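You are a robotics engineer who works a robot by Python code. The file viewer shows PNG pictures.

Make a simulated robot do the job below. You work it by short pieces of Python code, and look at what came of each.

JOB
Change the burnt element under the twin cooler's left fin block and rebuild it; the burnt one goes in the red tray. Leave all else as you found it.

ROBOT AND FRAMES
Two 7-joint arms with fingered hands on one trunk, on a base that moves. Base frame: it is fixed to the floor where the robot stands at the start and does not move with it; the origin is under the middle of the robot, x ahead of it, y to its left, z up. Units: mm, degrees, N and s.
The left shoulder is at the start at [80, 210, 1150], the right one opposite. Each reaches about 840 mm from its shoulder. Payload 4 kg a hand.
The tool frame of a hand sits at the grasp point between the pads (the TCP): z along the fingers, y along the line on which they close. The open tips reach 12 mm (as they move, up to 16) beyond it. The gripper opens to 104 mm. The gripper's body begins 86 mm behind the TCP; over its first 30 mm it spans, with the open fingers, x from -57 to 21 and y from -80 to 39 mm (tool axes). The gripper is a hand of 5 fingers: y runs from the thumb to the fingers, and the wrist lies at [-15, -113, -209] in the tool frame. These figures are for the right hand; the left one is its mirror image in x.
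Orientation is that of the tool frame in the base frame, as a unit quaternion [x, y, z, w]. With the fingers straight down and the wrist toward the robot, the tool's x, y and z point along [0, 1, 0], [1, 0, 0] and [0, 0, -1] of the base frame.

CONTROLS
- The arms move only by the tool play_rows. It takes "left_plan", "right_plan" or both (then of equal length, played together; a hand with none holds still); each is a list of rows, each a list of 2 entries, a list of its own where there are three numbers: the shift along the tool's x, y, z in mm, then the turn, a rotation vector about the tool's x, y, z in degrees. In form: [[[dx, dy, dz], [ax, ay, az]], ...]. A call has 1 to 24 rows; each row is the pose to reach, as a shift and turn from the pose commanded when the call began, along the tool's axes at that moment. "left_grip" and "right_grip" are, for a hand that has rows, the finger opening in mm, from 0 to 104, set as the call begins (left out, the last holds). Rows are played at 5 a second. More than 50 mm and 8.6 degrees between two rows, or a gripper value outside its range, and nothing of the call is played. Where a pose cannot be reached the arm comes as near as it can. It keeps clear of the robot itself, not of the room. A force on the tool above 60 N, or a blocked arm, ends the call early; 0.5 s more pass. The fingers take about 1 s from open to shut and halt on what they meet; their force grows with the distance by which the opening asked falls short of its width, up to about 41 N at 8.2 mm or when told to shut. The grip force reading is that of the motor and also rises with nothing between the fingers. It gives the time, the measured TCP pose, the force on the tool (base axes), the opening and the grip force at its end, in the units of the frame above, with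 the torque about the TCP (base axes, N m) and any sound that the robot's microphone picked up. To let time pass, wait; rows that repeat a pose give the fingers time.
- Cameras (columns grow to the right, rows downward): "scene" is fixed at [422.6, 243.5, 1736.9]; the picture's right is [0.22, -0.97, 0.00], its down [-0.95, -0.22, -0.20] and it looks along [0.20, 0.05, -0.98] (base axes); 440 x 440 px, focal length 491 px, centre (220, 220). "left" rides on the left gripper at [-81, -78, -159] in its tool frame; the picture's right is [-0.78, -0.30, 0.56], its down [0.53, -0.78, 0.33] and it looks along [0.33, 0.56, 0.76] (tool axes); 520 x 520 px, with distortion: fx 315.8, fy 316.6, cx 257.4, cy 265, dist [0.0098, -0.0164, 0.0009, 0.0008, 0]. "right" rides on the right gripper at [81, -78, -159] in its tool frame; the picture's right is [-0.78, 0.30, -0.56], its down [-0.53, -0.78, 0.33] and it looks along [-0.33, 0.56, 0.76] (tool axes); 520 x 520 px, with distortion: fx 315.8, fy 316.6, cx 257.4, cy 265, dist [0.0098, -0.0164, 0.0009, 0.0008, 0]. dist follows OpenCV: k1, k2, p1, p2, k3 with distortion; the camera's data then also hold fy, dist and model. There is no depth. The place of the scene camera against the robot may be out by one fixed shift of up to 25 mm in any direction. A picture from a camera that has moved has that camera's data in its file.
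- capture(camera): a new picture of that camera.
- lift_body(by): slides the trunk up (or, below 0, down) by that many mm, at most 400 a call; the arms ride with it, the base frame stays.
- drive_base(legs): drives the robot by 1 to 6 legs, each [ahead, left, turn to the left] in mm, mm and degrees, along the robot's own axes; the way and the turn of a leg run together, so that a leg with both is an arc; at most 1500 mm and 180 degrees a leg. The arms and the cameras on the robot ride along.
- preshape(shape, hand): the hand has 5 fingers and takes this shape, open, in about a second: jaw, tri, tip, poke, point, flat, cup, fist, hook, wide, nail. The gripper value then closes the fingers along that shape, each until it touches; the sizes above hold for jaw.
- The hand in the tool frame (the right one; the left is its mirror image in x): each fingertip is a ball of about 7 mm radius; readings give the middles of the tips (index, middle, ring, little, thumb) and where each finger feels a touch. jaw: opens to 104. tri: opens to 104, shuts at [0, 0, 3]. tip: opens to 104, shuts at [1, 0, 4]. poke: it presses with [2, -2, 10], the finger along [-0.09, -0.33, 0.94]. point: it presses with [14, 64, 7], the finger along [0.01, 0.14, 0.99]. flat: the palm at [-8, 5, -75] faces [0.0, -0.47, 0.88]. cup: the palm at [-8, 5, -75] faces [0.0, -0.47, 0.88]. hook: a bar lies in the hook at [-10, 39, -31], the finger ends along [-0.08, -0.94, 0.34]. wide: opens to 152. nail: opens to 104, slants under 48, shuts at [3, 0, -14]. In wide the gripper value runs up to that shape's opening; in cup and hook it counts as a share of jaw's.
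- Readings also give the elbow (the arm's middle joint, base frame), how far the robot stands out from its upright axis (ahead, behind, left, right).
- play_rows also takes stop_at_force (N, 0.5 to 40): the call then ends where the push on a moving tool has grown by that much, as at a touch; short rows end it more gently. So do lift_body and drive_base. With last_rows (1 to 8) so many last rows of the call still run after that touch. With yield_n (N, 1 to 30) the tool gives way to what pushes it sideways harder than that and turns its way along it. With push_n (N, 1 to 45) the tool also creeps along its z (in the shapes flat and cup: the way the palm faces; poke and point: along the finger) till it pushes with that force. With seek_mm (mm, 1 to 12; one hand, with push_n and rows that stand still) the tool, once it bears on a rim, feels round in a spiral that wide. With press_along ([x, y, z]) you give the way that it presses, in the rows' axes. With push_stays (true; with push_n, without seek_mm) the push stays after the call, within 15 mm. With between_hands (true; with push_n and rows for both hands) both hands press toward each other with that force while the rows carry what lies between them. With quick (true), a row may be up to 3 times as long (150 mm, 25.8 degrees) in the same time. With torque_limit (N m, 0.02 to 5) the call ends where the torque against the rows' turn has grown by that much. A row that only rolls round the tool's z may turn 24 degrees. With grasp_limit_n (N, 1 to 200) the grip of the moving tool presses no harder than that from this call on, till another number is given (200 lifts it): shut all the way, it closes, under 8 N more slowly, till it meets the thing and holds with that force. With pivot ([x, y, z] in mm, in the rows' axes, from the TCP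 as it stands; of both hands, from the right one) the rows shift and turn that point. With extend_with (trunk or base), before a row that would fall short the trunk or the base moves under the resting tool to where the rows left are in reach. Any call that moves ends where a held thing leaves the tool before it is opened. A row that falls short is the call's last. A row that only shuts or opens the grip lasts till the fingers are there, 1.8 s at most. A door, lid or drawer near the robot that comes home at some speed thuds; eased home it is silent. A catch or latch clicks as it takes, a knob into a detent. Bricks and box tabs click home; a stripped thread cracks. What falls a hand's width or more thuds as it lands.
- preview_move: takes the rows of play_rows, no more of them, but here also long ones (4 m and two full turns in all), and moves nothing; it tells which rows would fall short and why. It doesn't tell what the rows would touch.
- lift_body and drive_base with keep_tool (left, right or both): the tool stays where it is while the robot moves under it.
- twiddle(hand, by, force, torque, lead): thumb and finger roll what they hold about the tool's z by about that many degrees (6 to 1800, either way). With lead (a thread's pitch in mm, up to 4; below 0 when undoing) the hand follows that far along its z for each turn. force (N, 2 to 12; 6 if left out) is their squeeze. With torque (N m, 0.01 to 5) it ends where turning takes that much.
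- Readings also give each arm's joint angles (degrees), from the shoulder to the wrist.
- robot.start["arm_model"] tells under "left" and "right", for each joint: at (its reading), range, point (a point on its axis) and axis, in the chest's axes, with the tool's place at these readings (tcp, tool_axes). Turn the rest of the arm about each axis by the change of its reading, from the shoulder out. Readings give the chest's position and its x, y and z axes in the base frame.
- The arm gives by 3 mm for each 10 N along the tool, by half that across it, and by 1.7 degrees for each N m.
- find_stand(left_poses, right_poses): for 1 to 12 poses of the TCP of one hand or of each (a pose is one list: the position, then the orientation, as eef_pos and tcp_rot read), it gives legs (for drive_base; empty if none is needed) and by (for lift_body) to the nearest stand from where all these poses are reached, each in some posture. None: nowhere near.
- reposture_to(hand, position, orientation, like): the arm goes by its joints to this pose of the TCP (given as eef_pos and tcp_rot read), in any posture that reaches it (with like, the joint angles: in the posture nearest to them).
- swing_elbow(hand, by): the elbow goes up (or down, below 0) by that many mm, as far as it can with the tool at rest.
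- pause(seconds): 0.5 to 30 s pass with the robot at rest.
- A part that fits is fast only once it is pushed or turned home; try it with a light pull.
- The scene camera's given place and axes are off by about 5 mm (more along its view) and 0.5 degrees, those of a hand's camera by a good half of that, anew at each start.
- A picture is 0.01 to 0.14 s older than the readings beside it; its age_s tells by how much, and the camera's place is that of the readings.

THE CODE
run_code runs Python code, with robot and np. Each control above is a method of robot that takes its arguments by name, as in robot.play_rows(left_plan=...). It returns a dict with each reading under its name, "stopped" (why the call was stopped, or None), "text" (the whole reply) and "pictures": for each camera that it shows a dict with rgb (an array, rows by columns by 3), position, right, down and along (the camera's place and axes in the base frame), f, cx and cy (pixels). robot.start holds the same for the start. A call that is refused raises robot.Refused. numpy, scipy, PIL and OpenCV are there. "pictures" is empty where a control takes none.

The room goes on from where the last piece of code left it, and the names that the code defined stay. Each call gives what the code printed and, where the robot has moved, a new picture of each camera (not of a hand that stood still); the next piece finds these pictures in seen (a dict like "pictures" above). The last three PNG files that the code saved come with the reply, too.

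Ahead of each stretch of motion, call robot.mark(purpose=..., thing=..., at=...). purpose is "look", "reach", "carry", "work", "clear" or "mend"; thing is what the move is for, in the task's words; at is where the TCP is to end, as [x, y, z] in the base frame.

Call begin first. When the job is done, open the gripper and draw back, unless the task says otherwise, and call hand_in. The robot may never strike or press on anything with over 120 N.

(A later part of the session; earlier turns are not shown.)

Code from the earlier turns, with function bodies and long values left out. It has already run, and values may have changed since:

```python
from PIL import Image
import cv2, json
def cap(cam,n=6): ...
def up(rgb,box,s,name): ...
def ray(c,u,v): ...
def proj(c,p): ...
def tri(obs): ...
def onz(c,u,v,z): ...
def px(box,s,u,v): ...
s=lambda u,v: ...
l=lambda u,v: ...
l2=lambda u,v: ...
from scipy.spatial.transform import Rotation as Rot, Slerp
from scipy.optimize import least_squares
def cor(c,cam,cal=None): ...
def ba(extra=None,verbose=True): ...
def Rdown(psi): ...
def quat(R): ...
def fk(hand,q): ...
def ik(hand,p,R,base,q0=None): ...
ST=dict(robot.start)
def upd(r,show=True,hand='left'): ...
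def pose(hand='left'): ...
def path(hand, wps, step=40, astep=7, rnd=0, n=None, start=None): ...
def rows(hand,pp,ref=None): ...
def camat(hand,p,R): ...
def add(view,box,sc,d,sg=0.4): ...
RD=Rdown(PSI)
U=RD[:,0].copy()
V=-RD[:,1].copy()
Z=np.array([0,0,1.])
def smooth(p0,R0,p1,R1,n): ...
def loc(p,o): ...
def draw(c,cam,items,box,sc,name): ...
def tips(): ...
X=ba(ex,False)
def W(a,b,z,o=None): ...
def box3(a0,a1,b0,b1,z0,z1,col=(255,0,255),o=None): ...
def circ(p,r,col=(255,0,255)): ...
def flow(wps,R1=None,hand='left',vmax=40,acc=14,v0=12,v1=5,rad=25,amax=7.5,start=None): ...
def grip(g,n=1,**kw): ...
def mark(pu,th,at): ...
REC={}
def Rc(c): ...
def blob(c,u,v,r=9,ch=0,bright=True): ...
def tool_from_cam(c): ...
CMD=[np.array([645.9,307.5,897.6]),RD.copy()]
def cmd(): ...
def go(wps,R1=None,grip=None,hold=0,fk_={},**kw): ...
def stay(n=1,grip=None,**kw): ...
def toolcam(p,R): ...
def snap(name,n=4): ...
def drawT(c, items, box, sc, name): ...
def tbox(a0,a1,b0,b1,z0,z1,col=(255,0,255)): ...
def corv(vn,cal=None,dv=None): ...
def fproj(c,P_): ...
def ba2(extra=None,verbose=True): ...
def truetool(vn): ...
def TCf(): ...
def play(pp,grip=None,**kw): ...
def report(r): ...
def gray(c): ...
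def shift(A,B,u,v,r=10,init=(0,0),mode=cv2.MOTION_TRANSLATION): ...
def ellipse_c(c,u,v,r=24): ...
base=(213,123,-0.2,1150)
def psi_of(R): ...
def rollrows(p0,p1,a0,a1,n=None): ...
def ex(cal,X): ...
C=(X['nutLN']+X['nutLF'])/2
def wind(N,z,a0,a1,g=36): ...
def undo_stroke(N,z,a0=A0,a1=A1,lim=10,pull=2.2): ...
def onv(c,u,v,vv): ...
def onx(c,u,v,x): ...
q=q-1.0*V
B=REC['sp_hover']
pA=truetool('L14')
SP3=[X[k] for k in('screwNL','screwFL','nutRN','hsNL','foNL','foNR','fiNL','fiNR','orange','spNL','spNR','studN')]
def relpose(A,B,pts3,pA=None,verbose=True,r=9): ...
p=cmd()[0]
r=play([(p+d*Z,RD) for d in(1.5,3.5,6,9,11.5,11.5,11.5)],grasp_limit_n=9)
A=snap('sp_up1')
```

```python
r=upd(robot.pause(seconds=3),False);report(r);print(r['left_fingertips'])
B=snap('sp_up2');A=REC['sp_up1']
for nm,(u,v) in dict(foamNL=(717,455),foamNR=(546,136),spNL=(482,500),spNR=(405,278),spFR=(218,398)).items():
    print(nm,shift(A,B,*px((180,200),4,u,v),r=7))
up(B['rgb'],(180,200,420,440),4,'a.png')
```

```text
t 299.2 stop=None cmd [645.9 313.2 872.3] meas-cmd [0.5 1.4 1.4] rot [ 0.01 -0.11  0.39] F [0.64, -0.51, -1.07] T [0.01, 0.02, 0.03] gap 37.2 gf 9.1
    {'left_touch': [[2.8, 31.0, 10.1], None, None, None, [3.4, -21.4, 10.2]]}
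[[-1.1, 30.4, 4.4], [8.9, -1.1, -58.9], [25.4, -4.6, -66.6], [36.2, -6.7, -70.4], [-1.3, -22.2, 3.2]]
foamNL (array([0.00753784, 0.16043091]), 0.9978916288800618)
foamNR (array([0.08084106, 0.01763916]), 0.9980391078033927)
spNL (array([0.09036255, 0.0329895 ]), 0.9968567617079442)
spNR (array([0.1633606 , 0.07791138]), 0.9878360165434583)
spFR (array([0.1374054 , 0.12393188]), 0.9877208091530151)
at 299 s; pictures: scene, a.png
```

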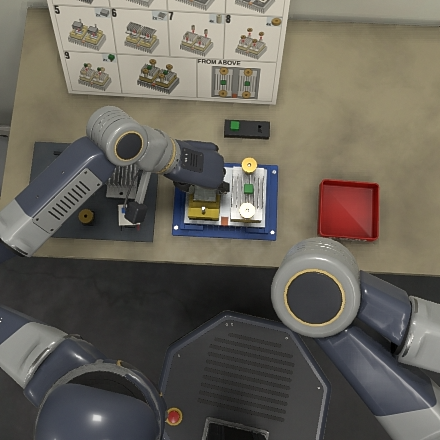

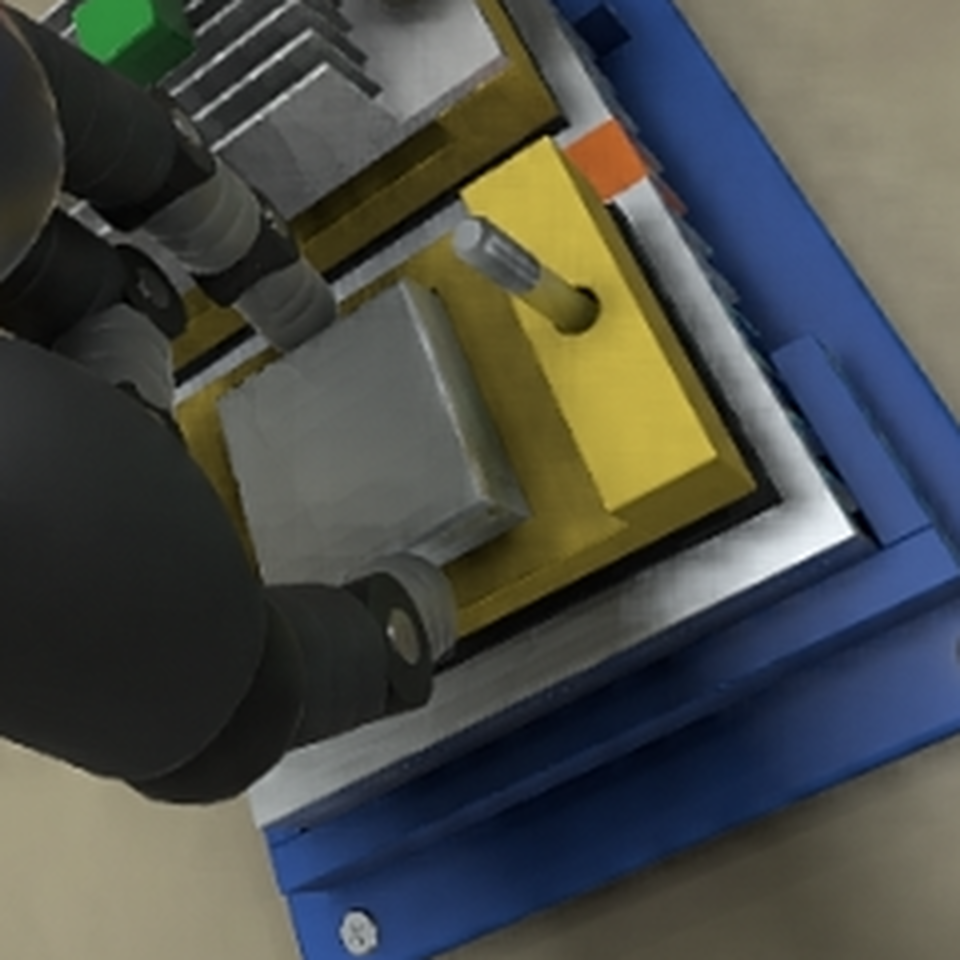

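```python
mark('mend','spacer block, regrip clear of the foam',REC['sp_src'][0]+2*Z)
p=REC['sp_src'][0]
r=play([(p+d*Z,RD) for d in(8,5,3,1.5)])
r=play([(p+1.5*Z,RD),(p+2.0*Z,RD),(p+2.0*Z,RD)],grip=52)
print(r['left_fingertips'])
A=snap('sp_open2')
r=stay(6,grip=0,grasp_limit_n=7)
print(r['left_fingertips'])
B=snap('sp_grip2')
Image.fromarray(np.hstack([cv2.resize(c_['rgb'][230:400,210:380],None,fx=4,fy=4,interpolation=cv2.INTER_LANCZOS4) for c_ in(A,B)])).save('a.png')
```

```text
t 300.3 stop=None cmd [645.9 313.2 862.3] meas-cmd [-0.   1.4  0.8] rot [ 0.01 -0.11  0.27] F [1.5, -2.0, -0.4] T [-0.06, 0.01, 0.0] gap 37.2 gf 8.8
    {'left_touch': [[2.7, 30.5, 10.3], None, None, None, [2.8, -22.6, 9.9]]}
t 301.6 stop=None cmd [645.9 313.2 862.8] meas-cmd [-0.4  2.8  0.8] rot [ 0.12 -0.1   0.27] F [0.2, 0.0, 0.0] T [-0.01, 0.01, -0.02] gap 51.6 gf 0.1
[[-0.1, 33.6, 3.6], [9.4, -3.7, -46.9], [24.8, -6.8, -56.1], [36.2, -9.3, -62.3], [-0.8, -33.8, 2.8]]
t 304.2 stop=None cmd [645.9 313.2 862.8] meas-cmd [-0.3  1.5  1. ] rot [ 0.01 -0.11  0.27] F [-0.01, -1.2, 0.93] T [-0.13, -0.01, -0.03] gap 37.8 gf 7.1
    {'left_touch': [[-1.4, 27.7, 7.5], None, None, None, [-0.2, -16.4, 2.9]]}
[[0.8, 29.8, 3.4], [8.4, -4.3, -58.4], [25.0, -6.2, -64.2], [35.5, -7.8, -70.1], [0.5, -20.1, 2.2]]
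at 304 s; pictures: scene, left, a.png
```

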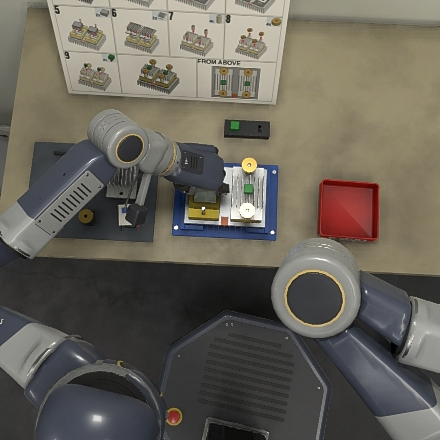

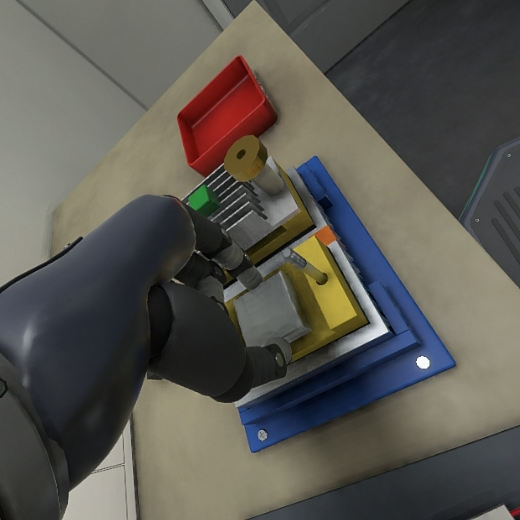

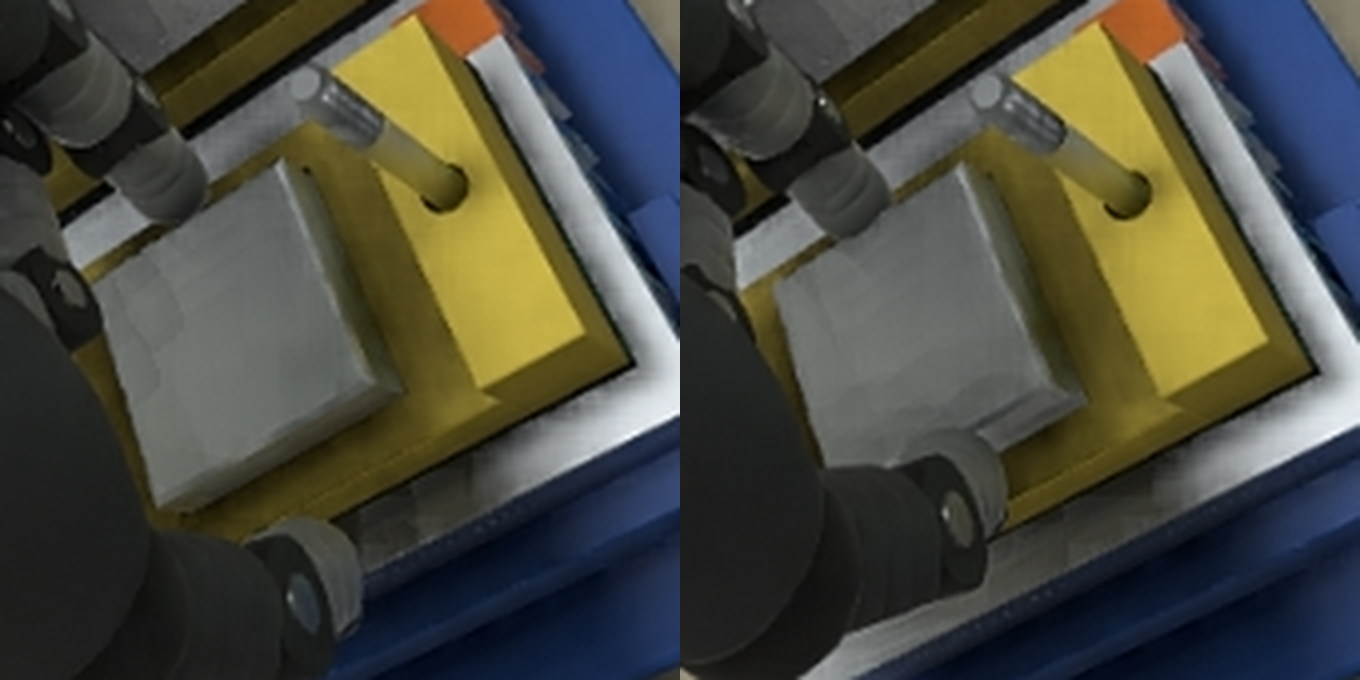

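```python
REC['sp_src']=cmd()
mark('carry','spacer block to its resting place',W(115,45,824))
p=cmd()[0]
r=play([(p+d*Z,RD) for d in(1.5,3.5,6,8.5,10,10,10)])
print(r['left_fingertips'])
A=snap('sp_up3');up(A['rgb'],(180,200,420,440),4,'a.png')
```

```text
planned end [645.9 313.2 872.8]
t 305.8 stop=stopped in row 6 (left hand): the held thing left the tool; the commanded pose is now the measured one cmd [645.9 313.2 872.8] meas-cmd [-0.5 -2.6  1.1] rot [-0.1  -0.12  0.27] F [1.8, -4.3, 1.2] T [-0.04, -0.02, -0.02] gap 25.1 gf 7.1
    {'left_touch': [[0.3, 16.3, 5.4], None, None, None, [-5.0, -11.0, 10.2]]}
[[0.1, 20.7, 3.9], [8.7, -2.4, -59.2], [24.9, -3.5, -66.3], [37.5, -5.2, -70.9], [-0.1, -9.5, 1.0]]
at 306 s; pictures: scene, left, a.png
```

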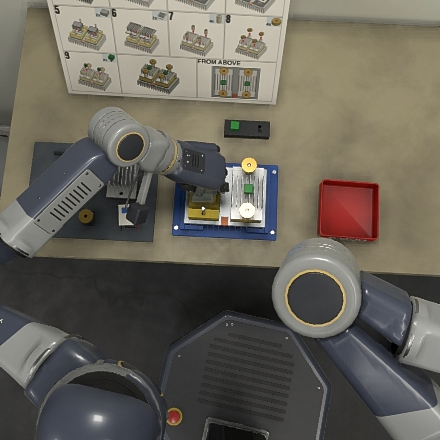

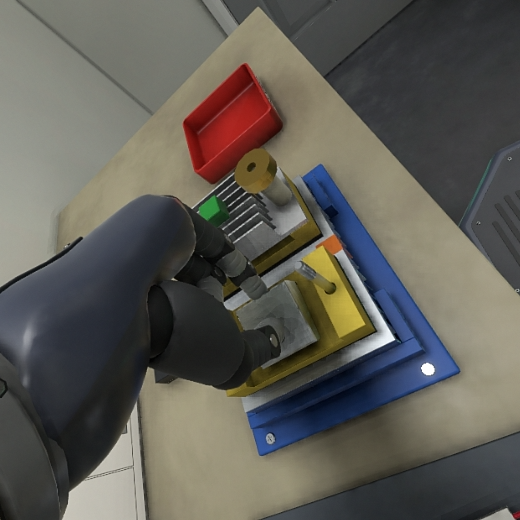

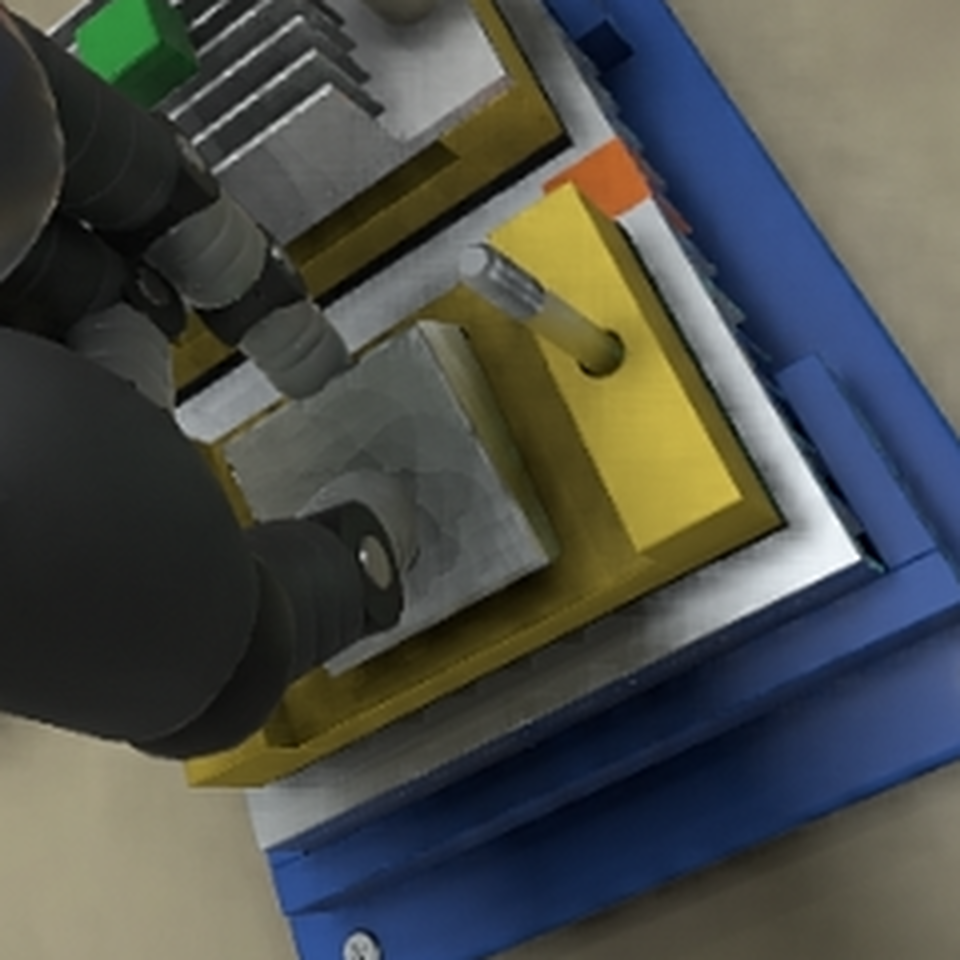

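```python
def fitrigid(c,model,uv,o0,R0=None,sig=(4,4,8,10,10,10)):
    R0=np.array([U,V,Z]).T if R0 is None else R0;model=np.array(model,float);uv=np.array(uv,float)
    def f(x): return np.r_[(fproj(c,o0+R0@x[:3]+model@(R0@Rot.from_rotvec(np.radians(x[3:])).as_matrix()).T)-uv).ravel()/.35,x/np.array(sig)]
    so=least_squares(f,np.zeros(6));return so.x.round(2),round(float(np.sqrt((so.fun[:-6]**2).mean())*.35),2)
A=snap('sp_slip',8)
pt=relpose(REC['sp_hover'],A,[X[k] for k in('screwNL','screwFL','nutRN','hsNL','hsFL','orange','greenR','studN')]+[W(-28,-50,886),W(-49,-48,863)],truetool('L14'))
c=cor(toolcam(*pt),'left');P4=lambda L:[px((180,200),4,u,v) for u,v in L]
print('spacer',fitrigid(c,[(-19.5,-19.5,0),(-19.5,19.5,0),(19.5,19.5,0),(19.5,-19.5,0)],P4([(419,322),(549,562),(331,673),(222,442)]),W(0,0,859.8)))
print('foam',fitrigid(c,[(-49,27.7,0),(-49,-27.7,0),(-33,27.7,0),(-33,-27.7,0),(49,27.7,0),(-49,27.7,-20.5)],P4([(741,497),(568,181),(638,552),(490,231),(186,785),(783,522)]),W(0,0,859.8)))
S=cap('scene',6);up(S['rgb'],(170,145,285,245),10,'b.png');up(A['rgb'],(220,235,390,410),6,'a.png')
```

```text
n 5 rms 0.50 true [645.6 310.8 874.9] [-5.000e-01  2.200e+00  8.749e+02] true-cmd [-0.31 -2.38  2.14] [ 0.18 -0.04  0.32]
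spacer (array([ -2.22,   5.63,   8.06, -18.86,   0.19,  -1.04]), 0.1)
foam (array([-0.75,  1.1 ,  2.3 , -0.34, -0.22, -0.15]), 0.48)
at 306 s; pictures: b.png, a.png
```

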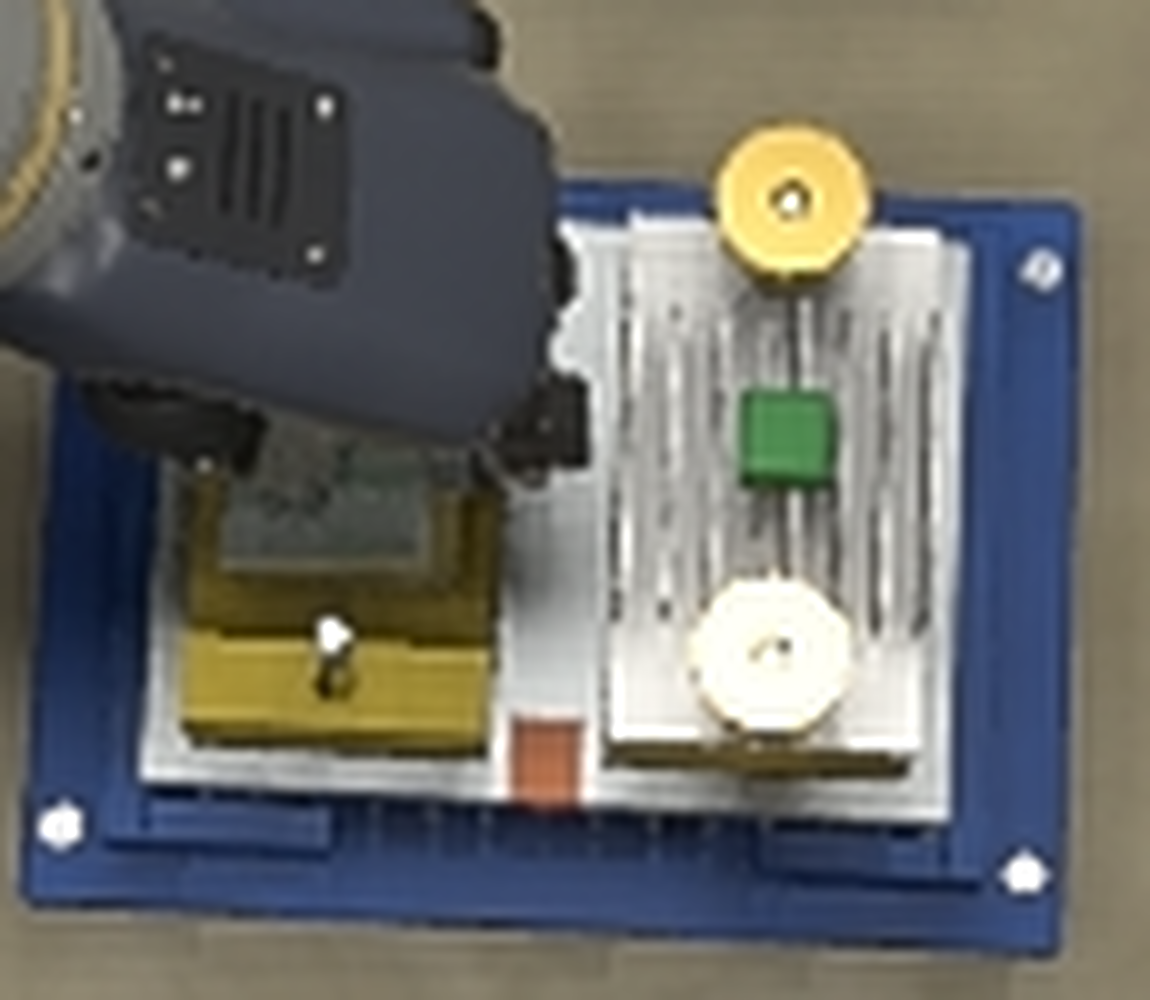

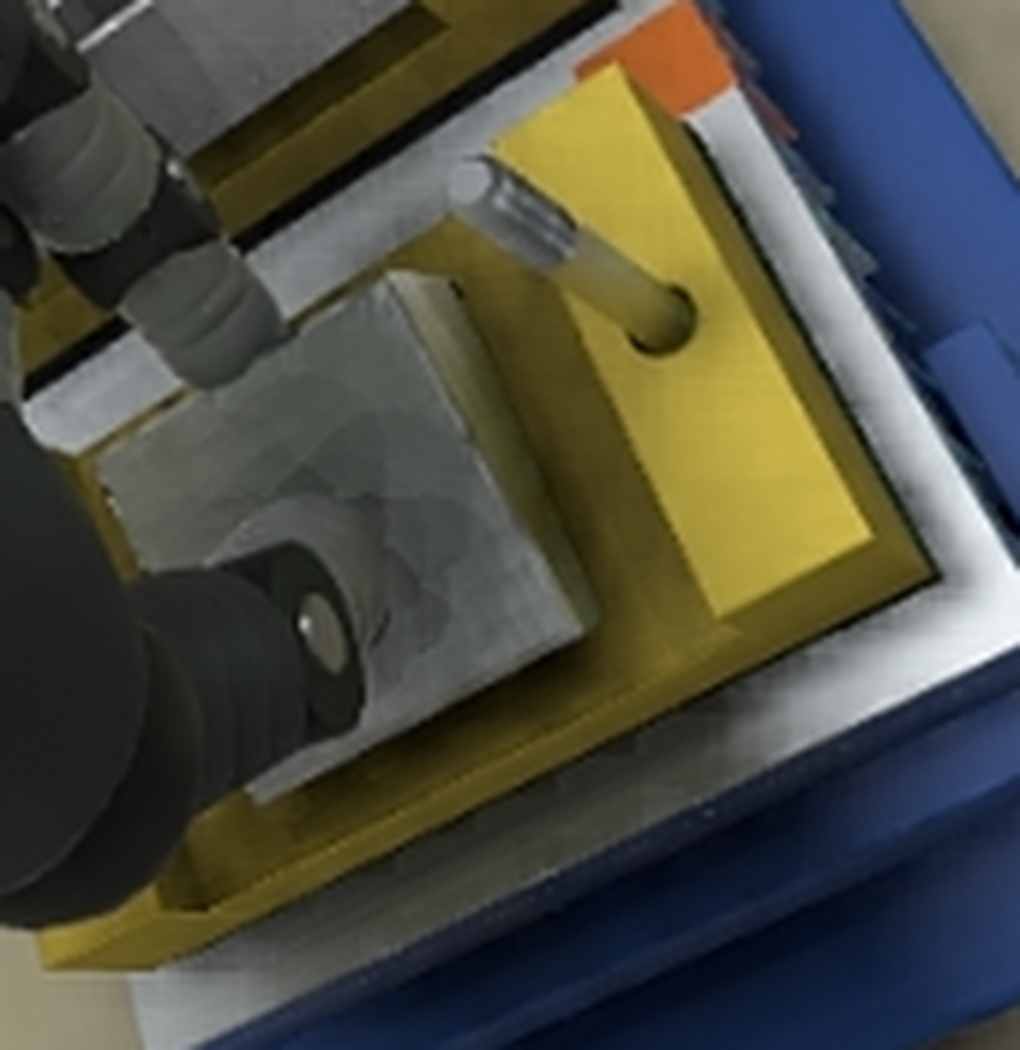

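```python
CMD[0]=np.array([645.6,310.7,874.2])
mark('mend','spacer block, let it settle back',cmd()[0])
r=stay(3,grip=48)
print(r['left_fingertips'])
A=snap('sp_rel',8);up(A['rgb'],(220,235,390,410),6,'a.png')
pt=relpose(REC['sp_hover'],A,[X[k] for k in('screwNL','screwFL','nutRN','hsNL','hsFL','orange','greenR','studN')]+[W(-28,-50,886),W(-49,-48,863)],truetool('L14'))
```

```text
t 307.6 stop=None cmd [645.6 310.7 874.2] meas-cmd [-1.1  0.9 -1.6] rot [-0.11 -0.01  0.27] F [0.38, -1.3, 0.45] T [0.01, -0.01, 0.0] gap 48.3 gf 0.0
[[-0.5, 31.6, 3.9], [8.7, -4.2, -46.7], [25.3, -6.8, -55.6], [36.8, -7.4, -61.9], [0.6, -32.2, 2.9]]
n 5 rms 0.27 true [645.5 312.  875.5] [-5.000e-01  3.400e+00  8.755e+02] true-cmd [-0.12  1.27  1.29] [ 0.04 -0.19  0.46]
at 308 s; pictures: scene, left, a.png
```

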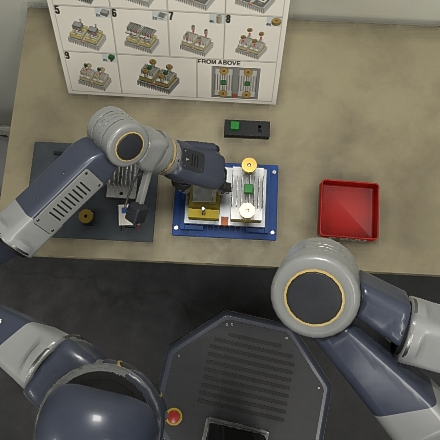

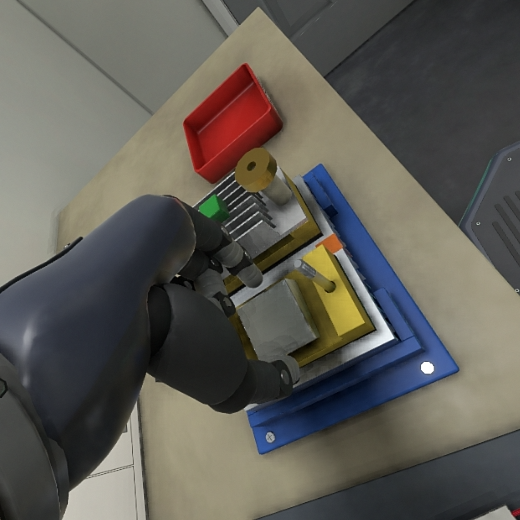

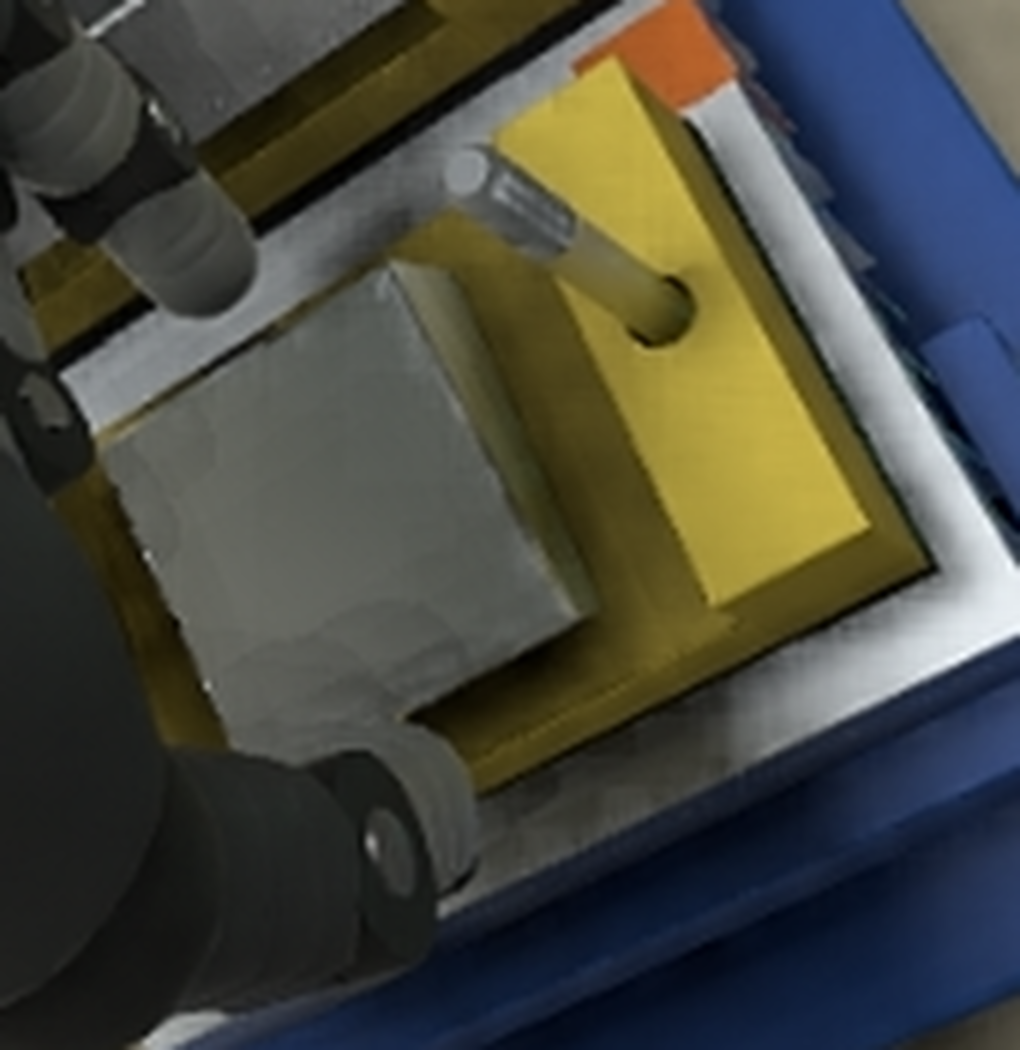

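```python
c=cor(toolcam(*pt),'left');P6=lambda L:[px((220,235),6,u,v) for u,v in L]
print('spacer',fitrigid(c,[(-19.5,-19.5,0),(-19.5,19.5,0),(19.5,-19.5,0)],P6([(388,262),(578,621),(100,448)]),W(0,0,859.8),sig=(1,4,6,30,1,1)))
mark('mend','spacer block, grip deeper',W(0,4,863))
p=cmd()[0];q=(p+0.6*V+0.3*U)*[1,1,0]
r=play([(q+z*Z,RD) for z in(873.5,871,868,865.5,863.5,862.3,861.8)],grip=53,stop_at_force=2.5)
print(r['left_fingertips'])
A=snap('sp_open3');up(A['rgb'],(220,235,390,410),6,'a.png')
```

```text
spacer (array([ -1.8 ,   5.05,   7.01, -16.53,   0.45,  -0.35]), 0.23)
planned end [645.8 311.3 861.8]
t 309.9 stop=stopped in row 7 (left hand): the force on the tool changed by as much as was asked; the commanded pose now lies on the row's line, as far along as the tool got cmd [645.8 311.3 861.8] meas-cmd [-0.2  1.8 -0.4] rot [-0.34 -0.03  0.27] F [-0.6, -0.7, 0.7] T [-0.01, -0.01, 0.0] gap 52.2 gf 0.0
    {'left_touch': [[-1.0, 31.7, 8.7], None, None, None, None]}
[[-0.2, 33.6, 3.9], [8.7, -4.2, -46.7], [25.3, -6.8, -55.6], [36.2, -9.3, -61.9], [-0.4, -34.1, 3.1]]
at 310 s; pictures: scene, left, a.png
```

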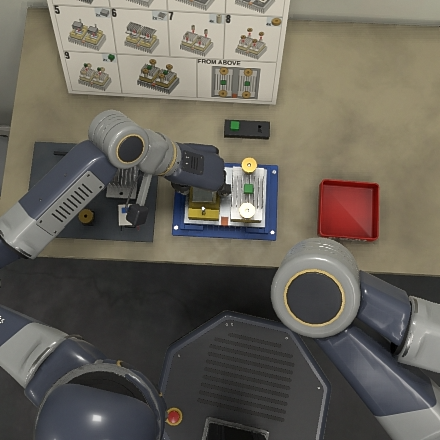

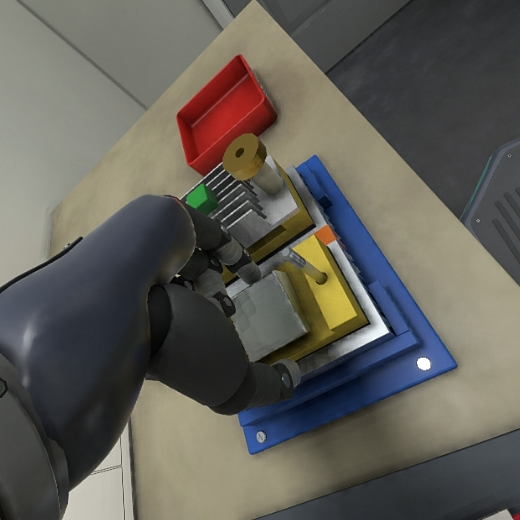

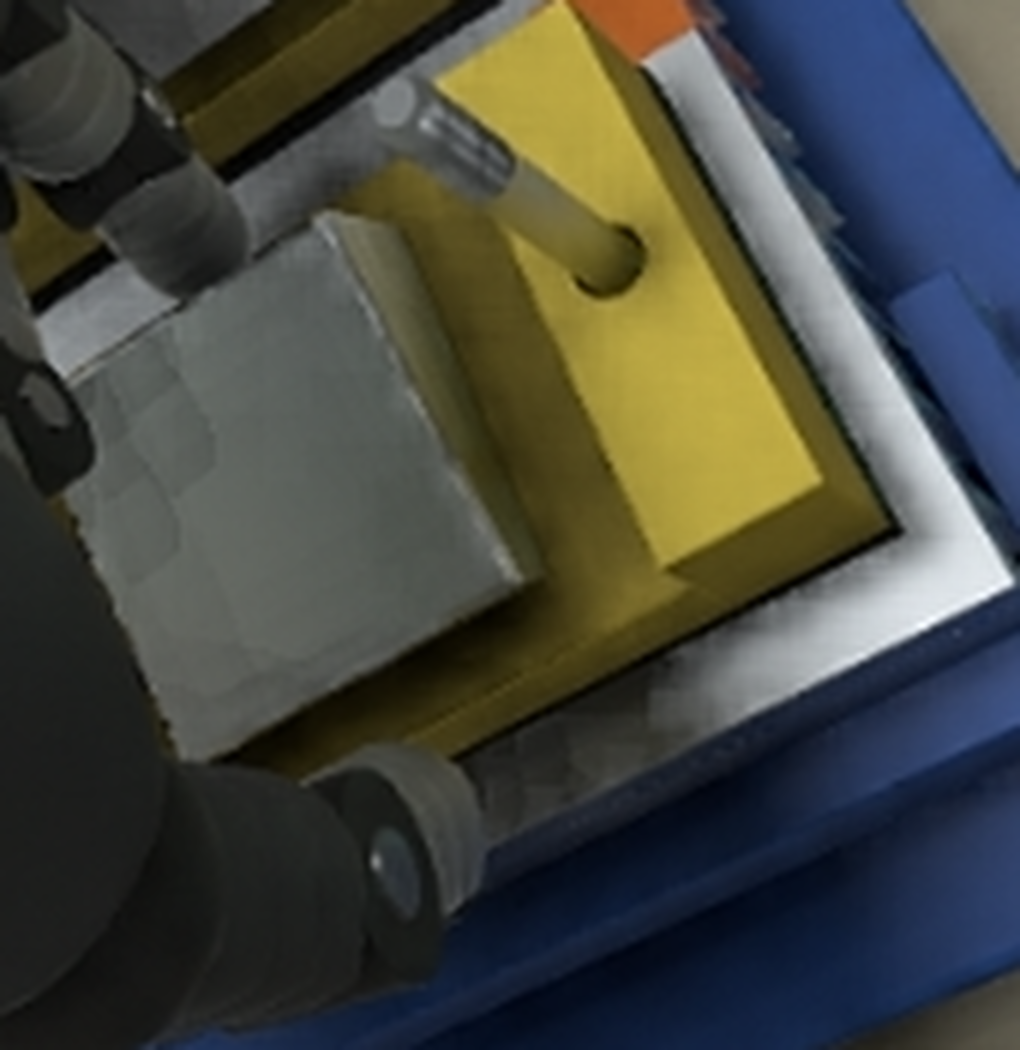

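```python
r=stay(7,grip=0,grasp_limit_n=7)
print(r['left_fingertips'])
A=snap('sp_grip3');up(A['rgb'],(220,235,390,410),6,'a.png')
```

```text
t 312.1 stop=None cmd [645.8 311.3 861.8] meas-cmd [-0.1  2.3  0.6] rot [-0.32 -0.26  0.39] F [0.05, -0.65, 3.09] T [-0.01, 0.0, -0.08] gap 39.1 gf 6.8
    {'left_touch': [[4.2, 30.2, 11.0], None, None, None, [-0.2, -21.3, 3.9]]}
[[-0.3, 29.9, 3.9], [8.9, -3.8, -56.5], [25.0, -5.9, -62.9], [36.5, -7.3, -68.0], [0.0, -25.6, 3.1]]
at 312 s; pictures: scene, left, a.png
```

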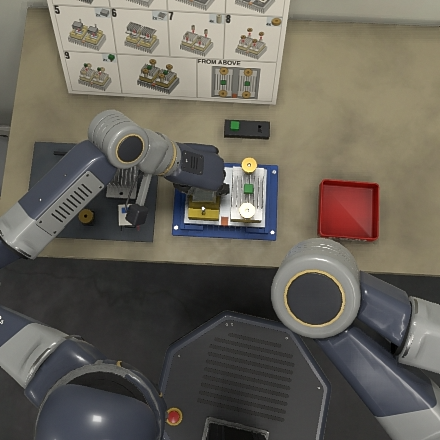

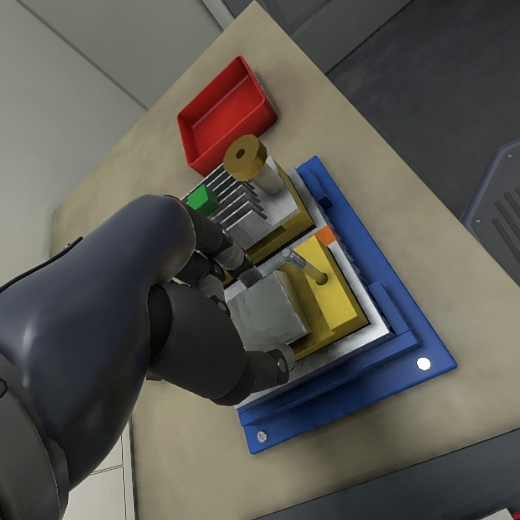

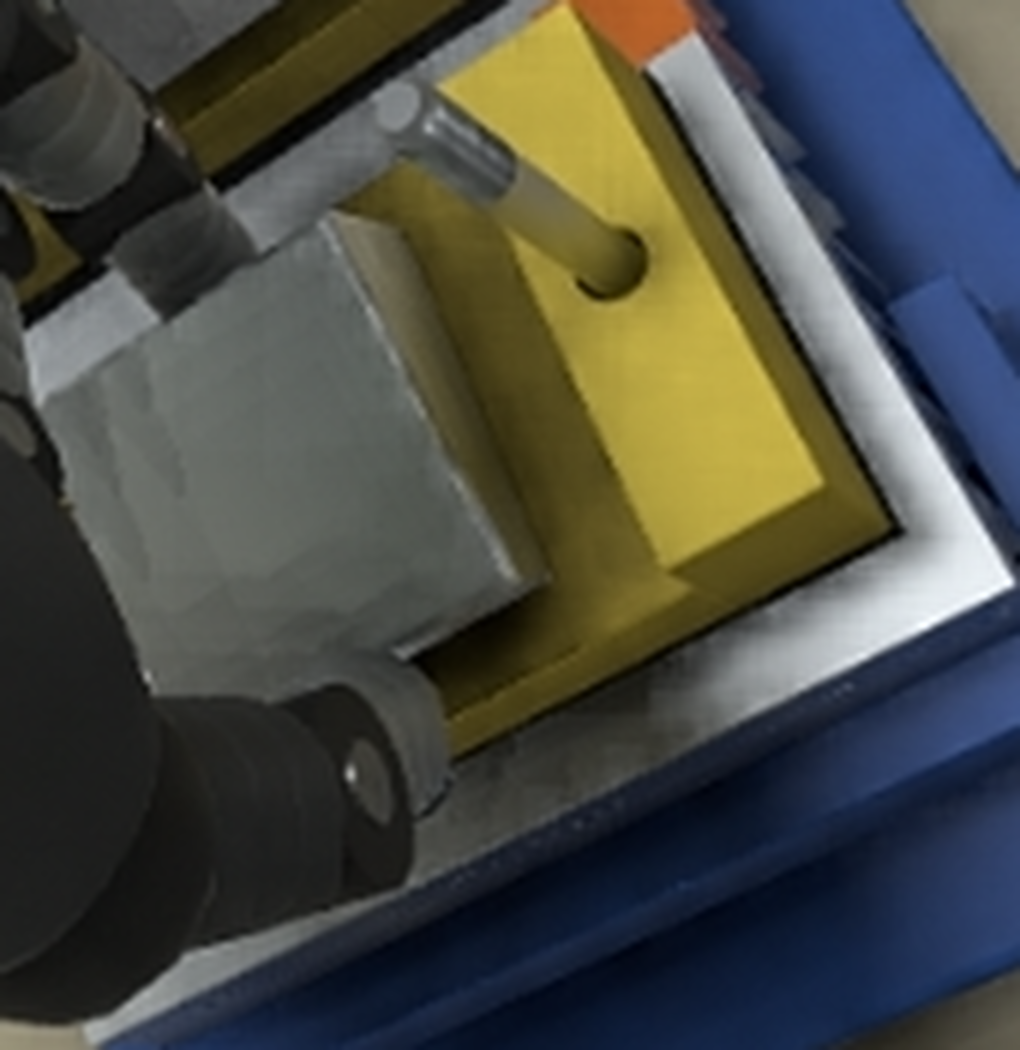

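```python
def Rx(a): return Rot.from_euler('x',a,degrees=True).as_matrix()
def Ry(a): return Rot.from_euler('y',a,degrees=True).as_matrix()
def Rz(a): return Rot.from_euler('z',a,degrees=True).as_matrix()
p=cmd()[0];th=np.array([0,-25.6,3.1]);tw=p+RD@th
pp=[(p,RD)]
for f_ in(.3,.7,1,1):
    R=RD@Rx(-7*f_);pp.append((tw-1.7*f_*Z-R@th,R))
r=play(pp,grip=52)
print(r['left_fingertips'])
r=stay(7,grip=0,grasp_limit_n=7)
print(r['left_fingertips'])
A=snap('sp_grip4');up(A['rgb'],(220,235,390,410),6,'a.png')
```

```text
t 314.8 stop=None cmd [645.7 311.9 863.2] meas-cmd [ 0.2  3.5 -0.4] rot [ 0.   -0.22  0.3 ] F [0.2, -0.2, -0.3] T [0.02, 0.01, -0.05] gap 51.5 gf 0.0
[[0.7, 32.7, 4.1], [8.9, -4.1, -47.6], [24.6, -7.5, -54.8], [37.0, -8.4, -62.3], [-0.4, -34.6, 3.3]]
t 317.2 stop=None cmd [645.7 311.9 863.2] meas-cmd [0.2 1.8 1.7] rot [ 0.11 -0.2   0.41] F [0.2, -0.82, 2.93] T [0.12, 0.05, -0.02] gap 37.6 gf 7.2
    {'left_touch': [[-0.1, 21.6, 5.3], None, None, None, [0.7, -24.4, 7.0]]}
[[0.2, 24.3, 4.0], [9.2, -2.1, -59.6], [25.4, -5.6, -64.8], [37.5, -5.3, -71.5], [0.4, -25.3, 2.9]]
at 317 s; pictures: scene, left, a.png
```

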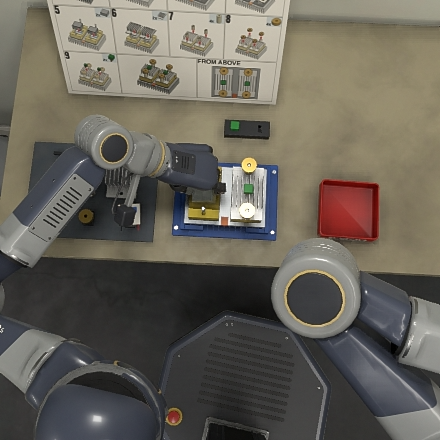

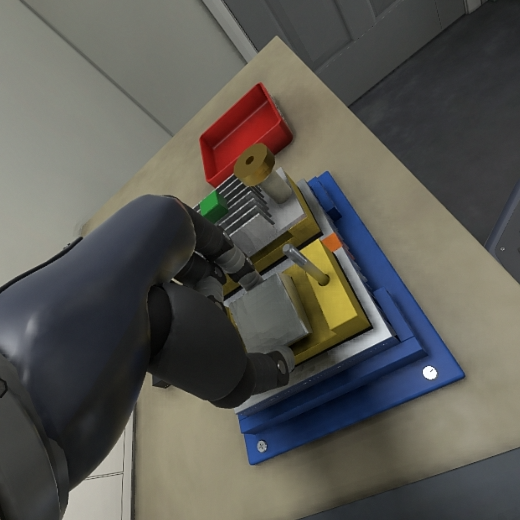

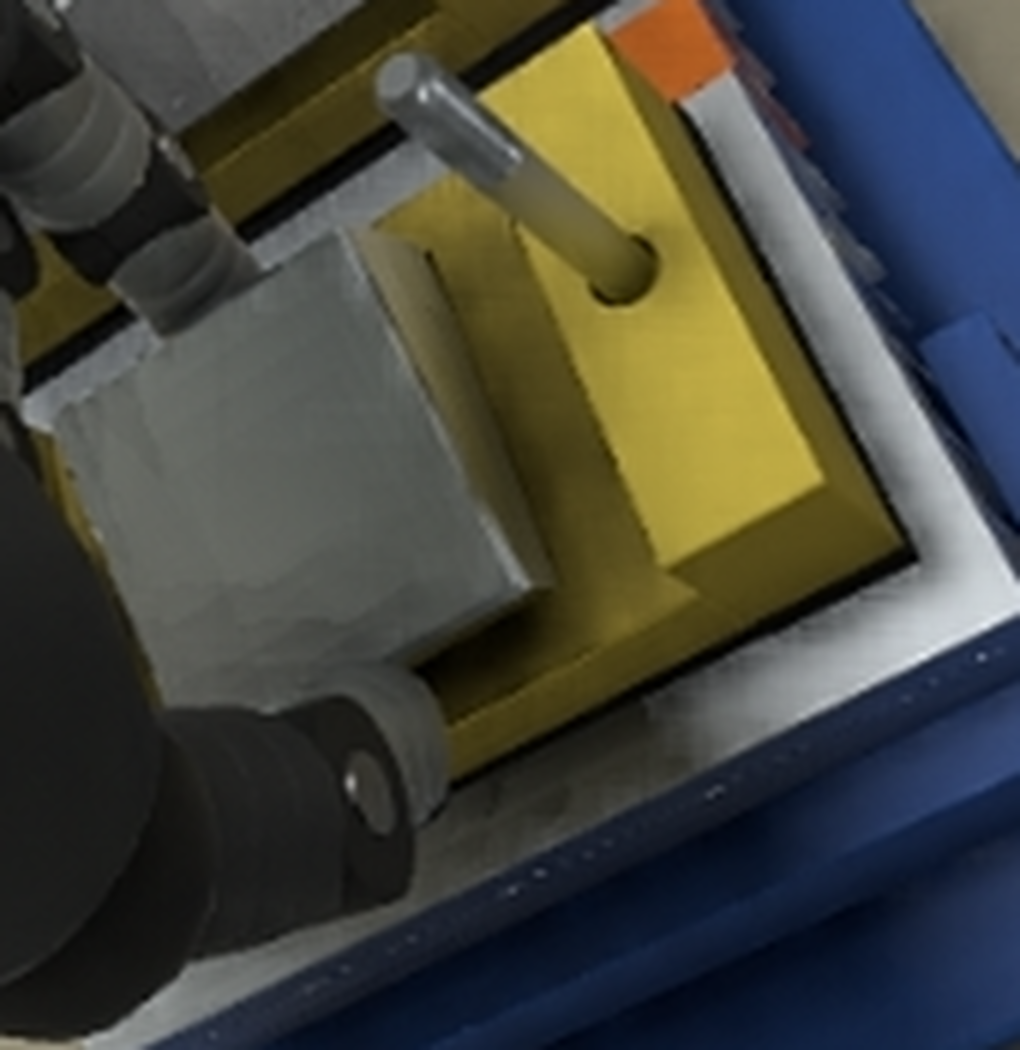

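```python
mark('carry','spacer block to its resting place',W(115,45,824))
p,R=cmd()
r=play([(p+d*Z,R) for d in(1.2,2.5,4,5.5,7,7,7)])
print(r['left_fingertips'])
A=snap('sp_up4');up(A['rgb'],(220,235,390,410),6,'a.png')
```

```text
t 319.0 stop=None cmd [645.7 311.9 870.2] meas-cmd [-0.2  1.5  0.9] rot [ 0.01 -0.33  0.31] F [0.85, -2.16, 1.9] T [0.0, 0.0, -0.01] gap 34.8 gf 5.0
    {'left_touch': [[0.3, 18.9, 4.7], None, None, None, [0.2, -18.4, 8.1]]}
[[-0.3, 24.2, 3.7], [9.1, -3.1, -56.1], [26.0, -5.6, -62.4], [37.7, -6.1, -68.0], [-0.2, -21.9, 1.8]]
at 319 s; pictures: scene, left, a.png
```

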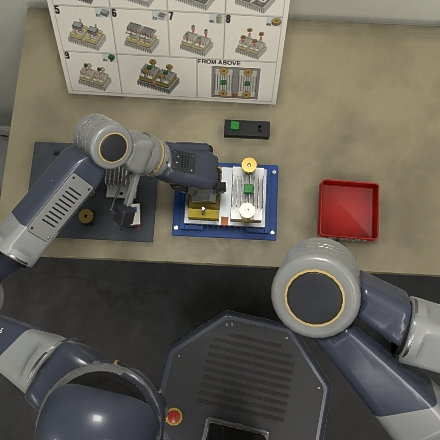

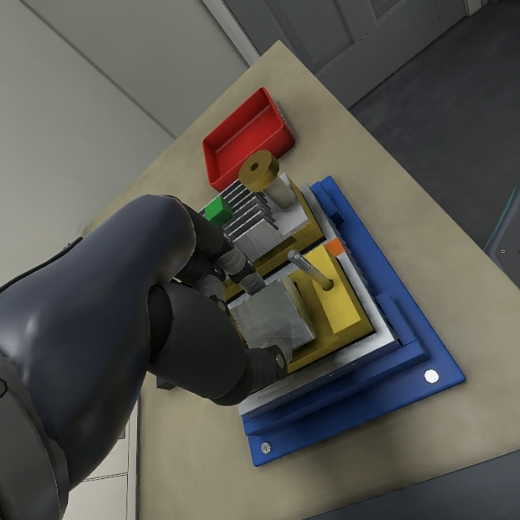

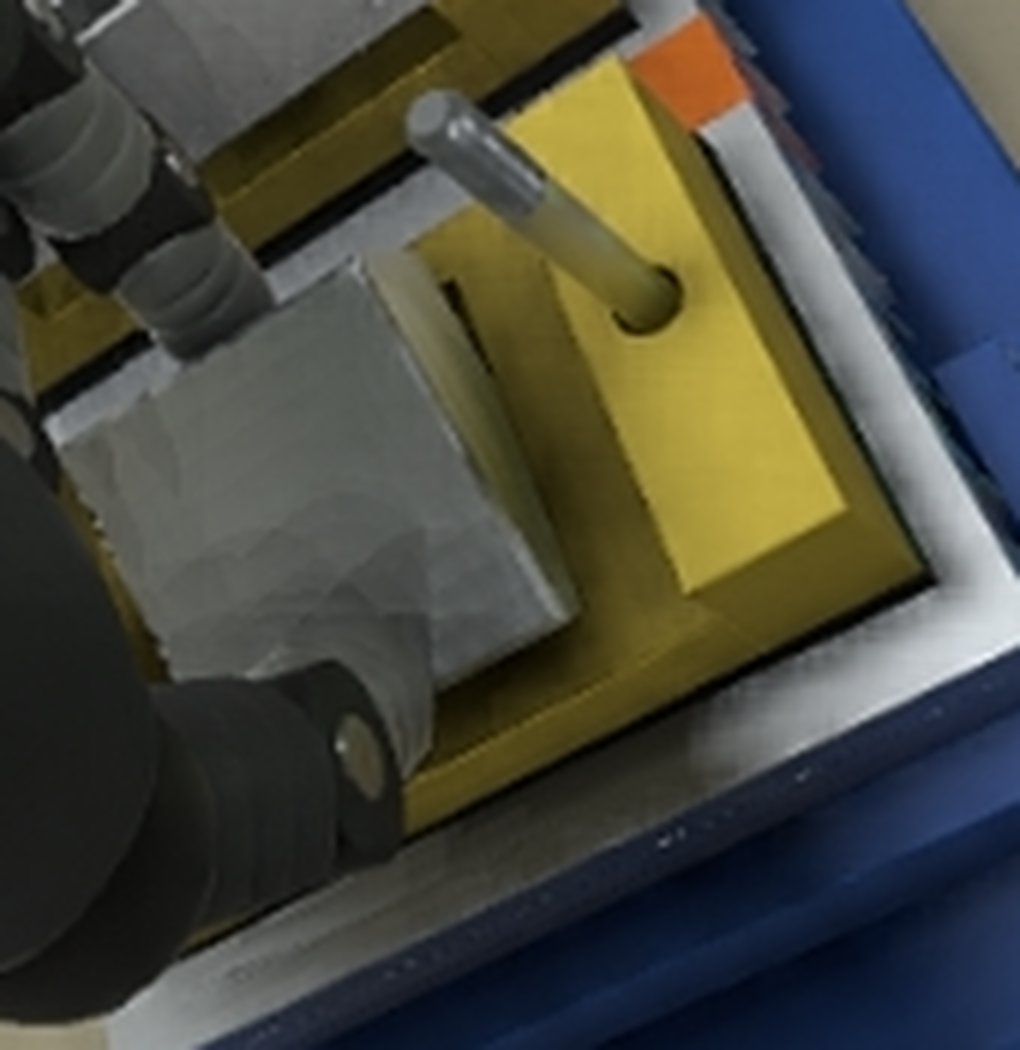

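```python
mark('mend','spacer block, let go for a lengthwise grip',W(0,4,915))
r=stay(2,grip=52)
A=snap('sp_rel2',8);up(A['rgb'],(220,235,390,410),6,'a.png')
SP4=[X[k] for k in('screwNL','screwFL','nutRN','hsNL','hsFL','orange','greenR','studN','foNL','foNR','fiNL')]+[W(-28,-50,886),W(-49,-48,863)]
pt=relpose(REC['sp_hover'],A,SP4,truetool('L14'))
TC=TCf()
print('curled middle: DIP',onx(TC,*px((130,180),5,490,605),1),'PIP',onx(TC,*px((180,200),4,145,255),1),'DIP',onx(TC,*px((180,200),4,190,405),1))
def Rlean(psi,a): return Rot.from_rotvec(U*np.radians(a)).as_matrix()@Rdown(psi)   # a>0: hand leans to the right (-V)
print(Rlean(99.25,20)[:,2])
q0=ST['left_joint angles']
for psi,a,P_ in[(99.25,0,W(0,-11,868)),(99.25,20,W(0,-11,868)),(99.25,37,W(115,45,820)),(-80.75,5,W(0,-11,868)),(-80.75,22,W(115,45,820)),(-80.75,22,W(40,282,822))]:
    print(psi,a,*ik('left',P_,Rlean(psi,a),base,q0))
```

```text
t 320.1 stop=None cmd [645.7 311.9 870.2] meas-cmd [-0.8  1.7 -1.5] rot [ 0.12 -0.21  0.3 ] F [0.08, -1.02, 0.47] T [0.01, 0.02, -0.02] gap 52.2 gf 0.1
n 4 rms 0.15 true [645.5 314.  870.1] [-1.000e-01  5.400e+00  8.701e+02] true-cmd [-0.21  2.15 -0.11] [0.19 0.19 0.14]
curled middle: DIP [  1.    4.2 -30.8] PIP [  1.   29.  -31.8] DIP [  1.    3.9 -31.3]
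[-0.0549772   0.33757264 -0.93969262]
99.25 0 [  55.   76. -102.  122.   35.  -81.   82.] 0.0 [ 443.  581. 1082.]
99.25 20 [  33.   90. -109.  115.   45.  -94.   91.] 0.0 [ 532.  511. 1157.]
99.25 37 [  33.   70. -101.   87.   22.  -94.   58.] 0.0 [ 518.  501. 1051.]
-80.75 5 [  27.   87. -103.   66.  118. -105. -129.] 0.0 [ 551.  483. 1142.]
-80.75 22 [  -2.   78. -147.    4.  137. -115. -160.] 4.2 [ 589.  332. 1106.]
-80.75 22 [  44.   85. -116.   48.   94. -108. -160.] 0.0 [ 494.  552. 1132.]
at 320 s; pictures: scene, left, a.png
```

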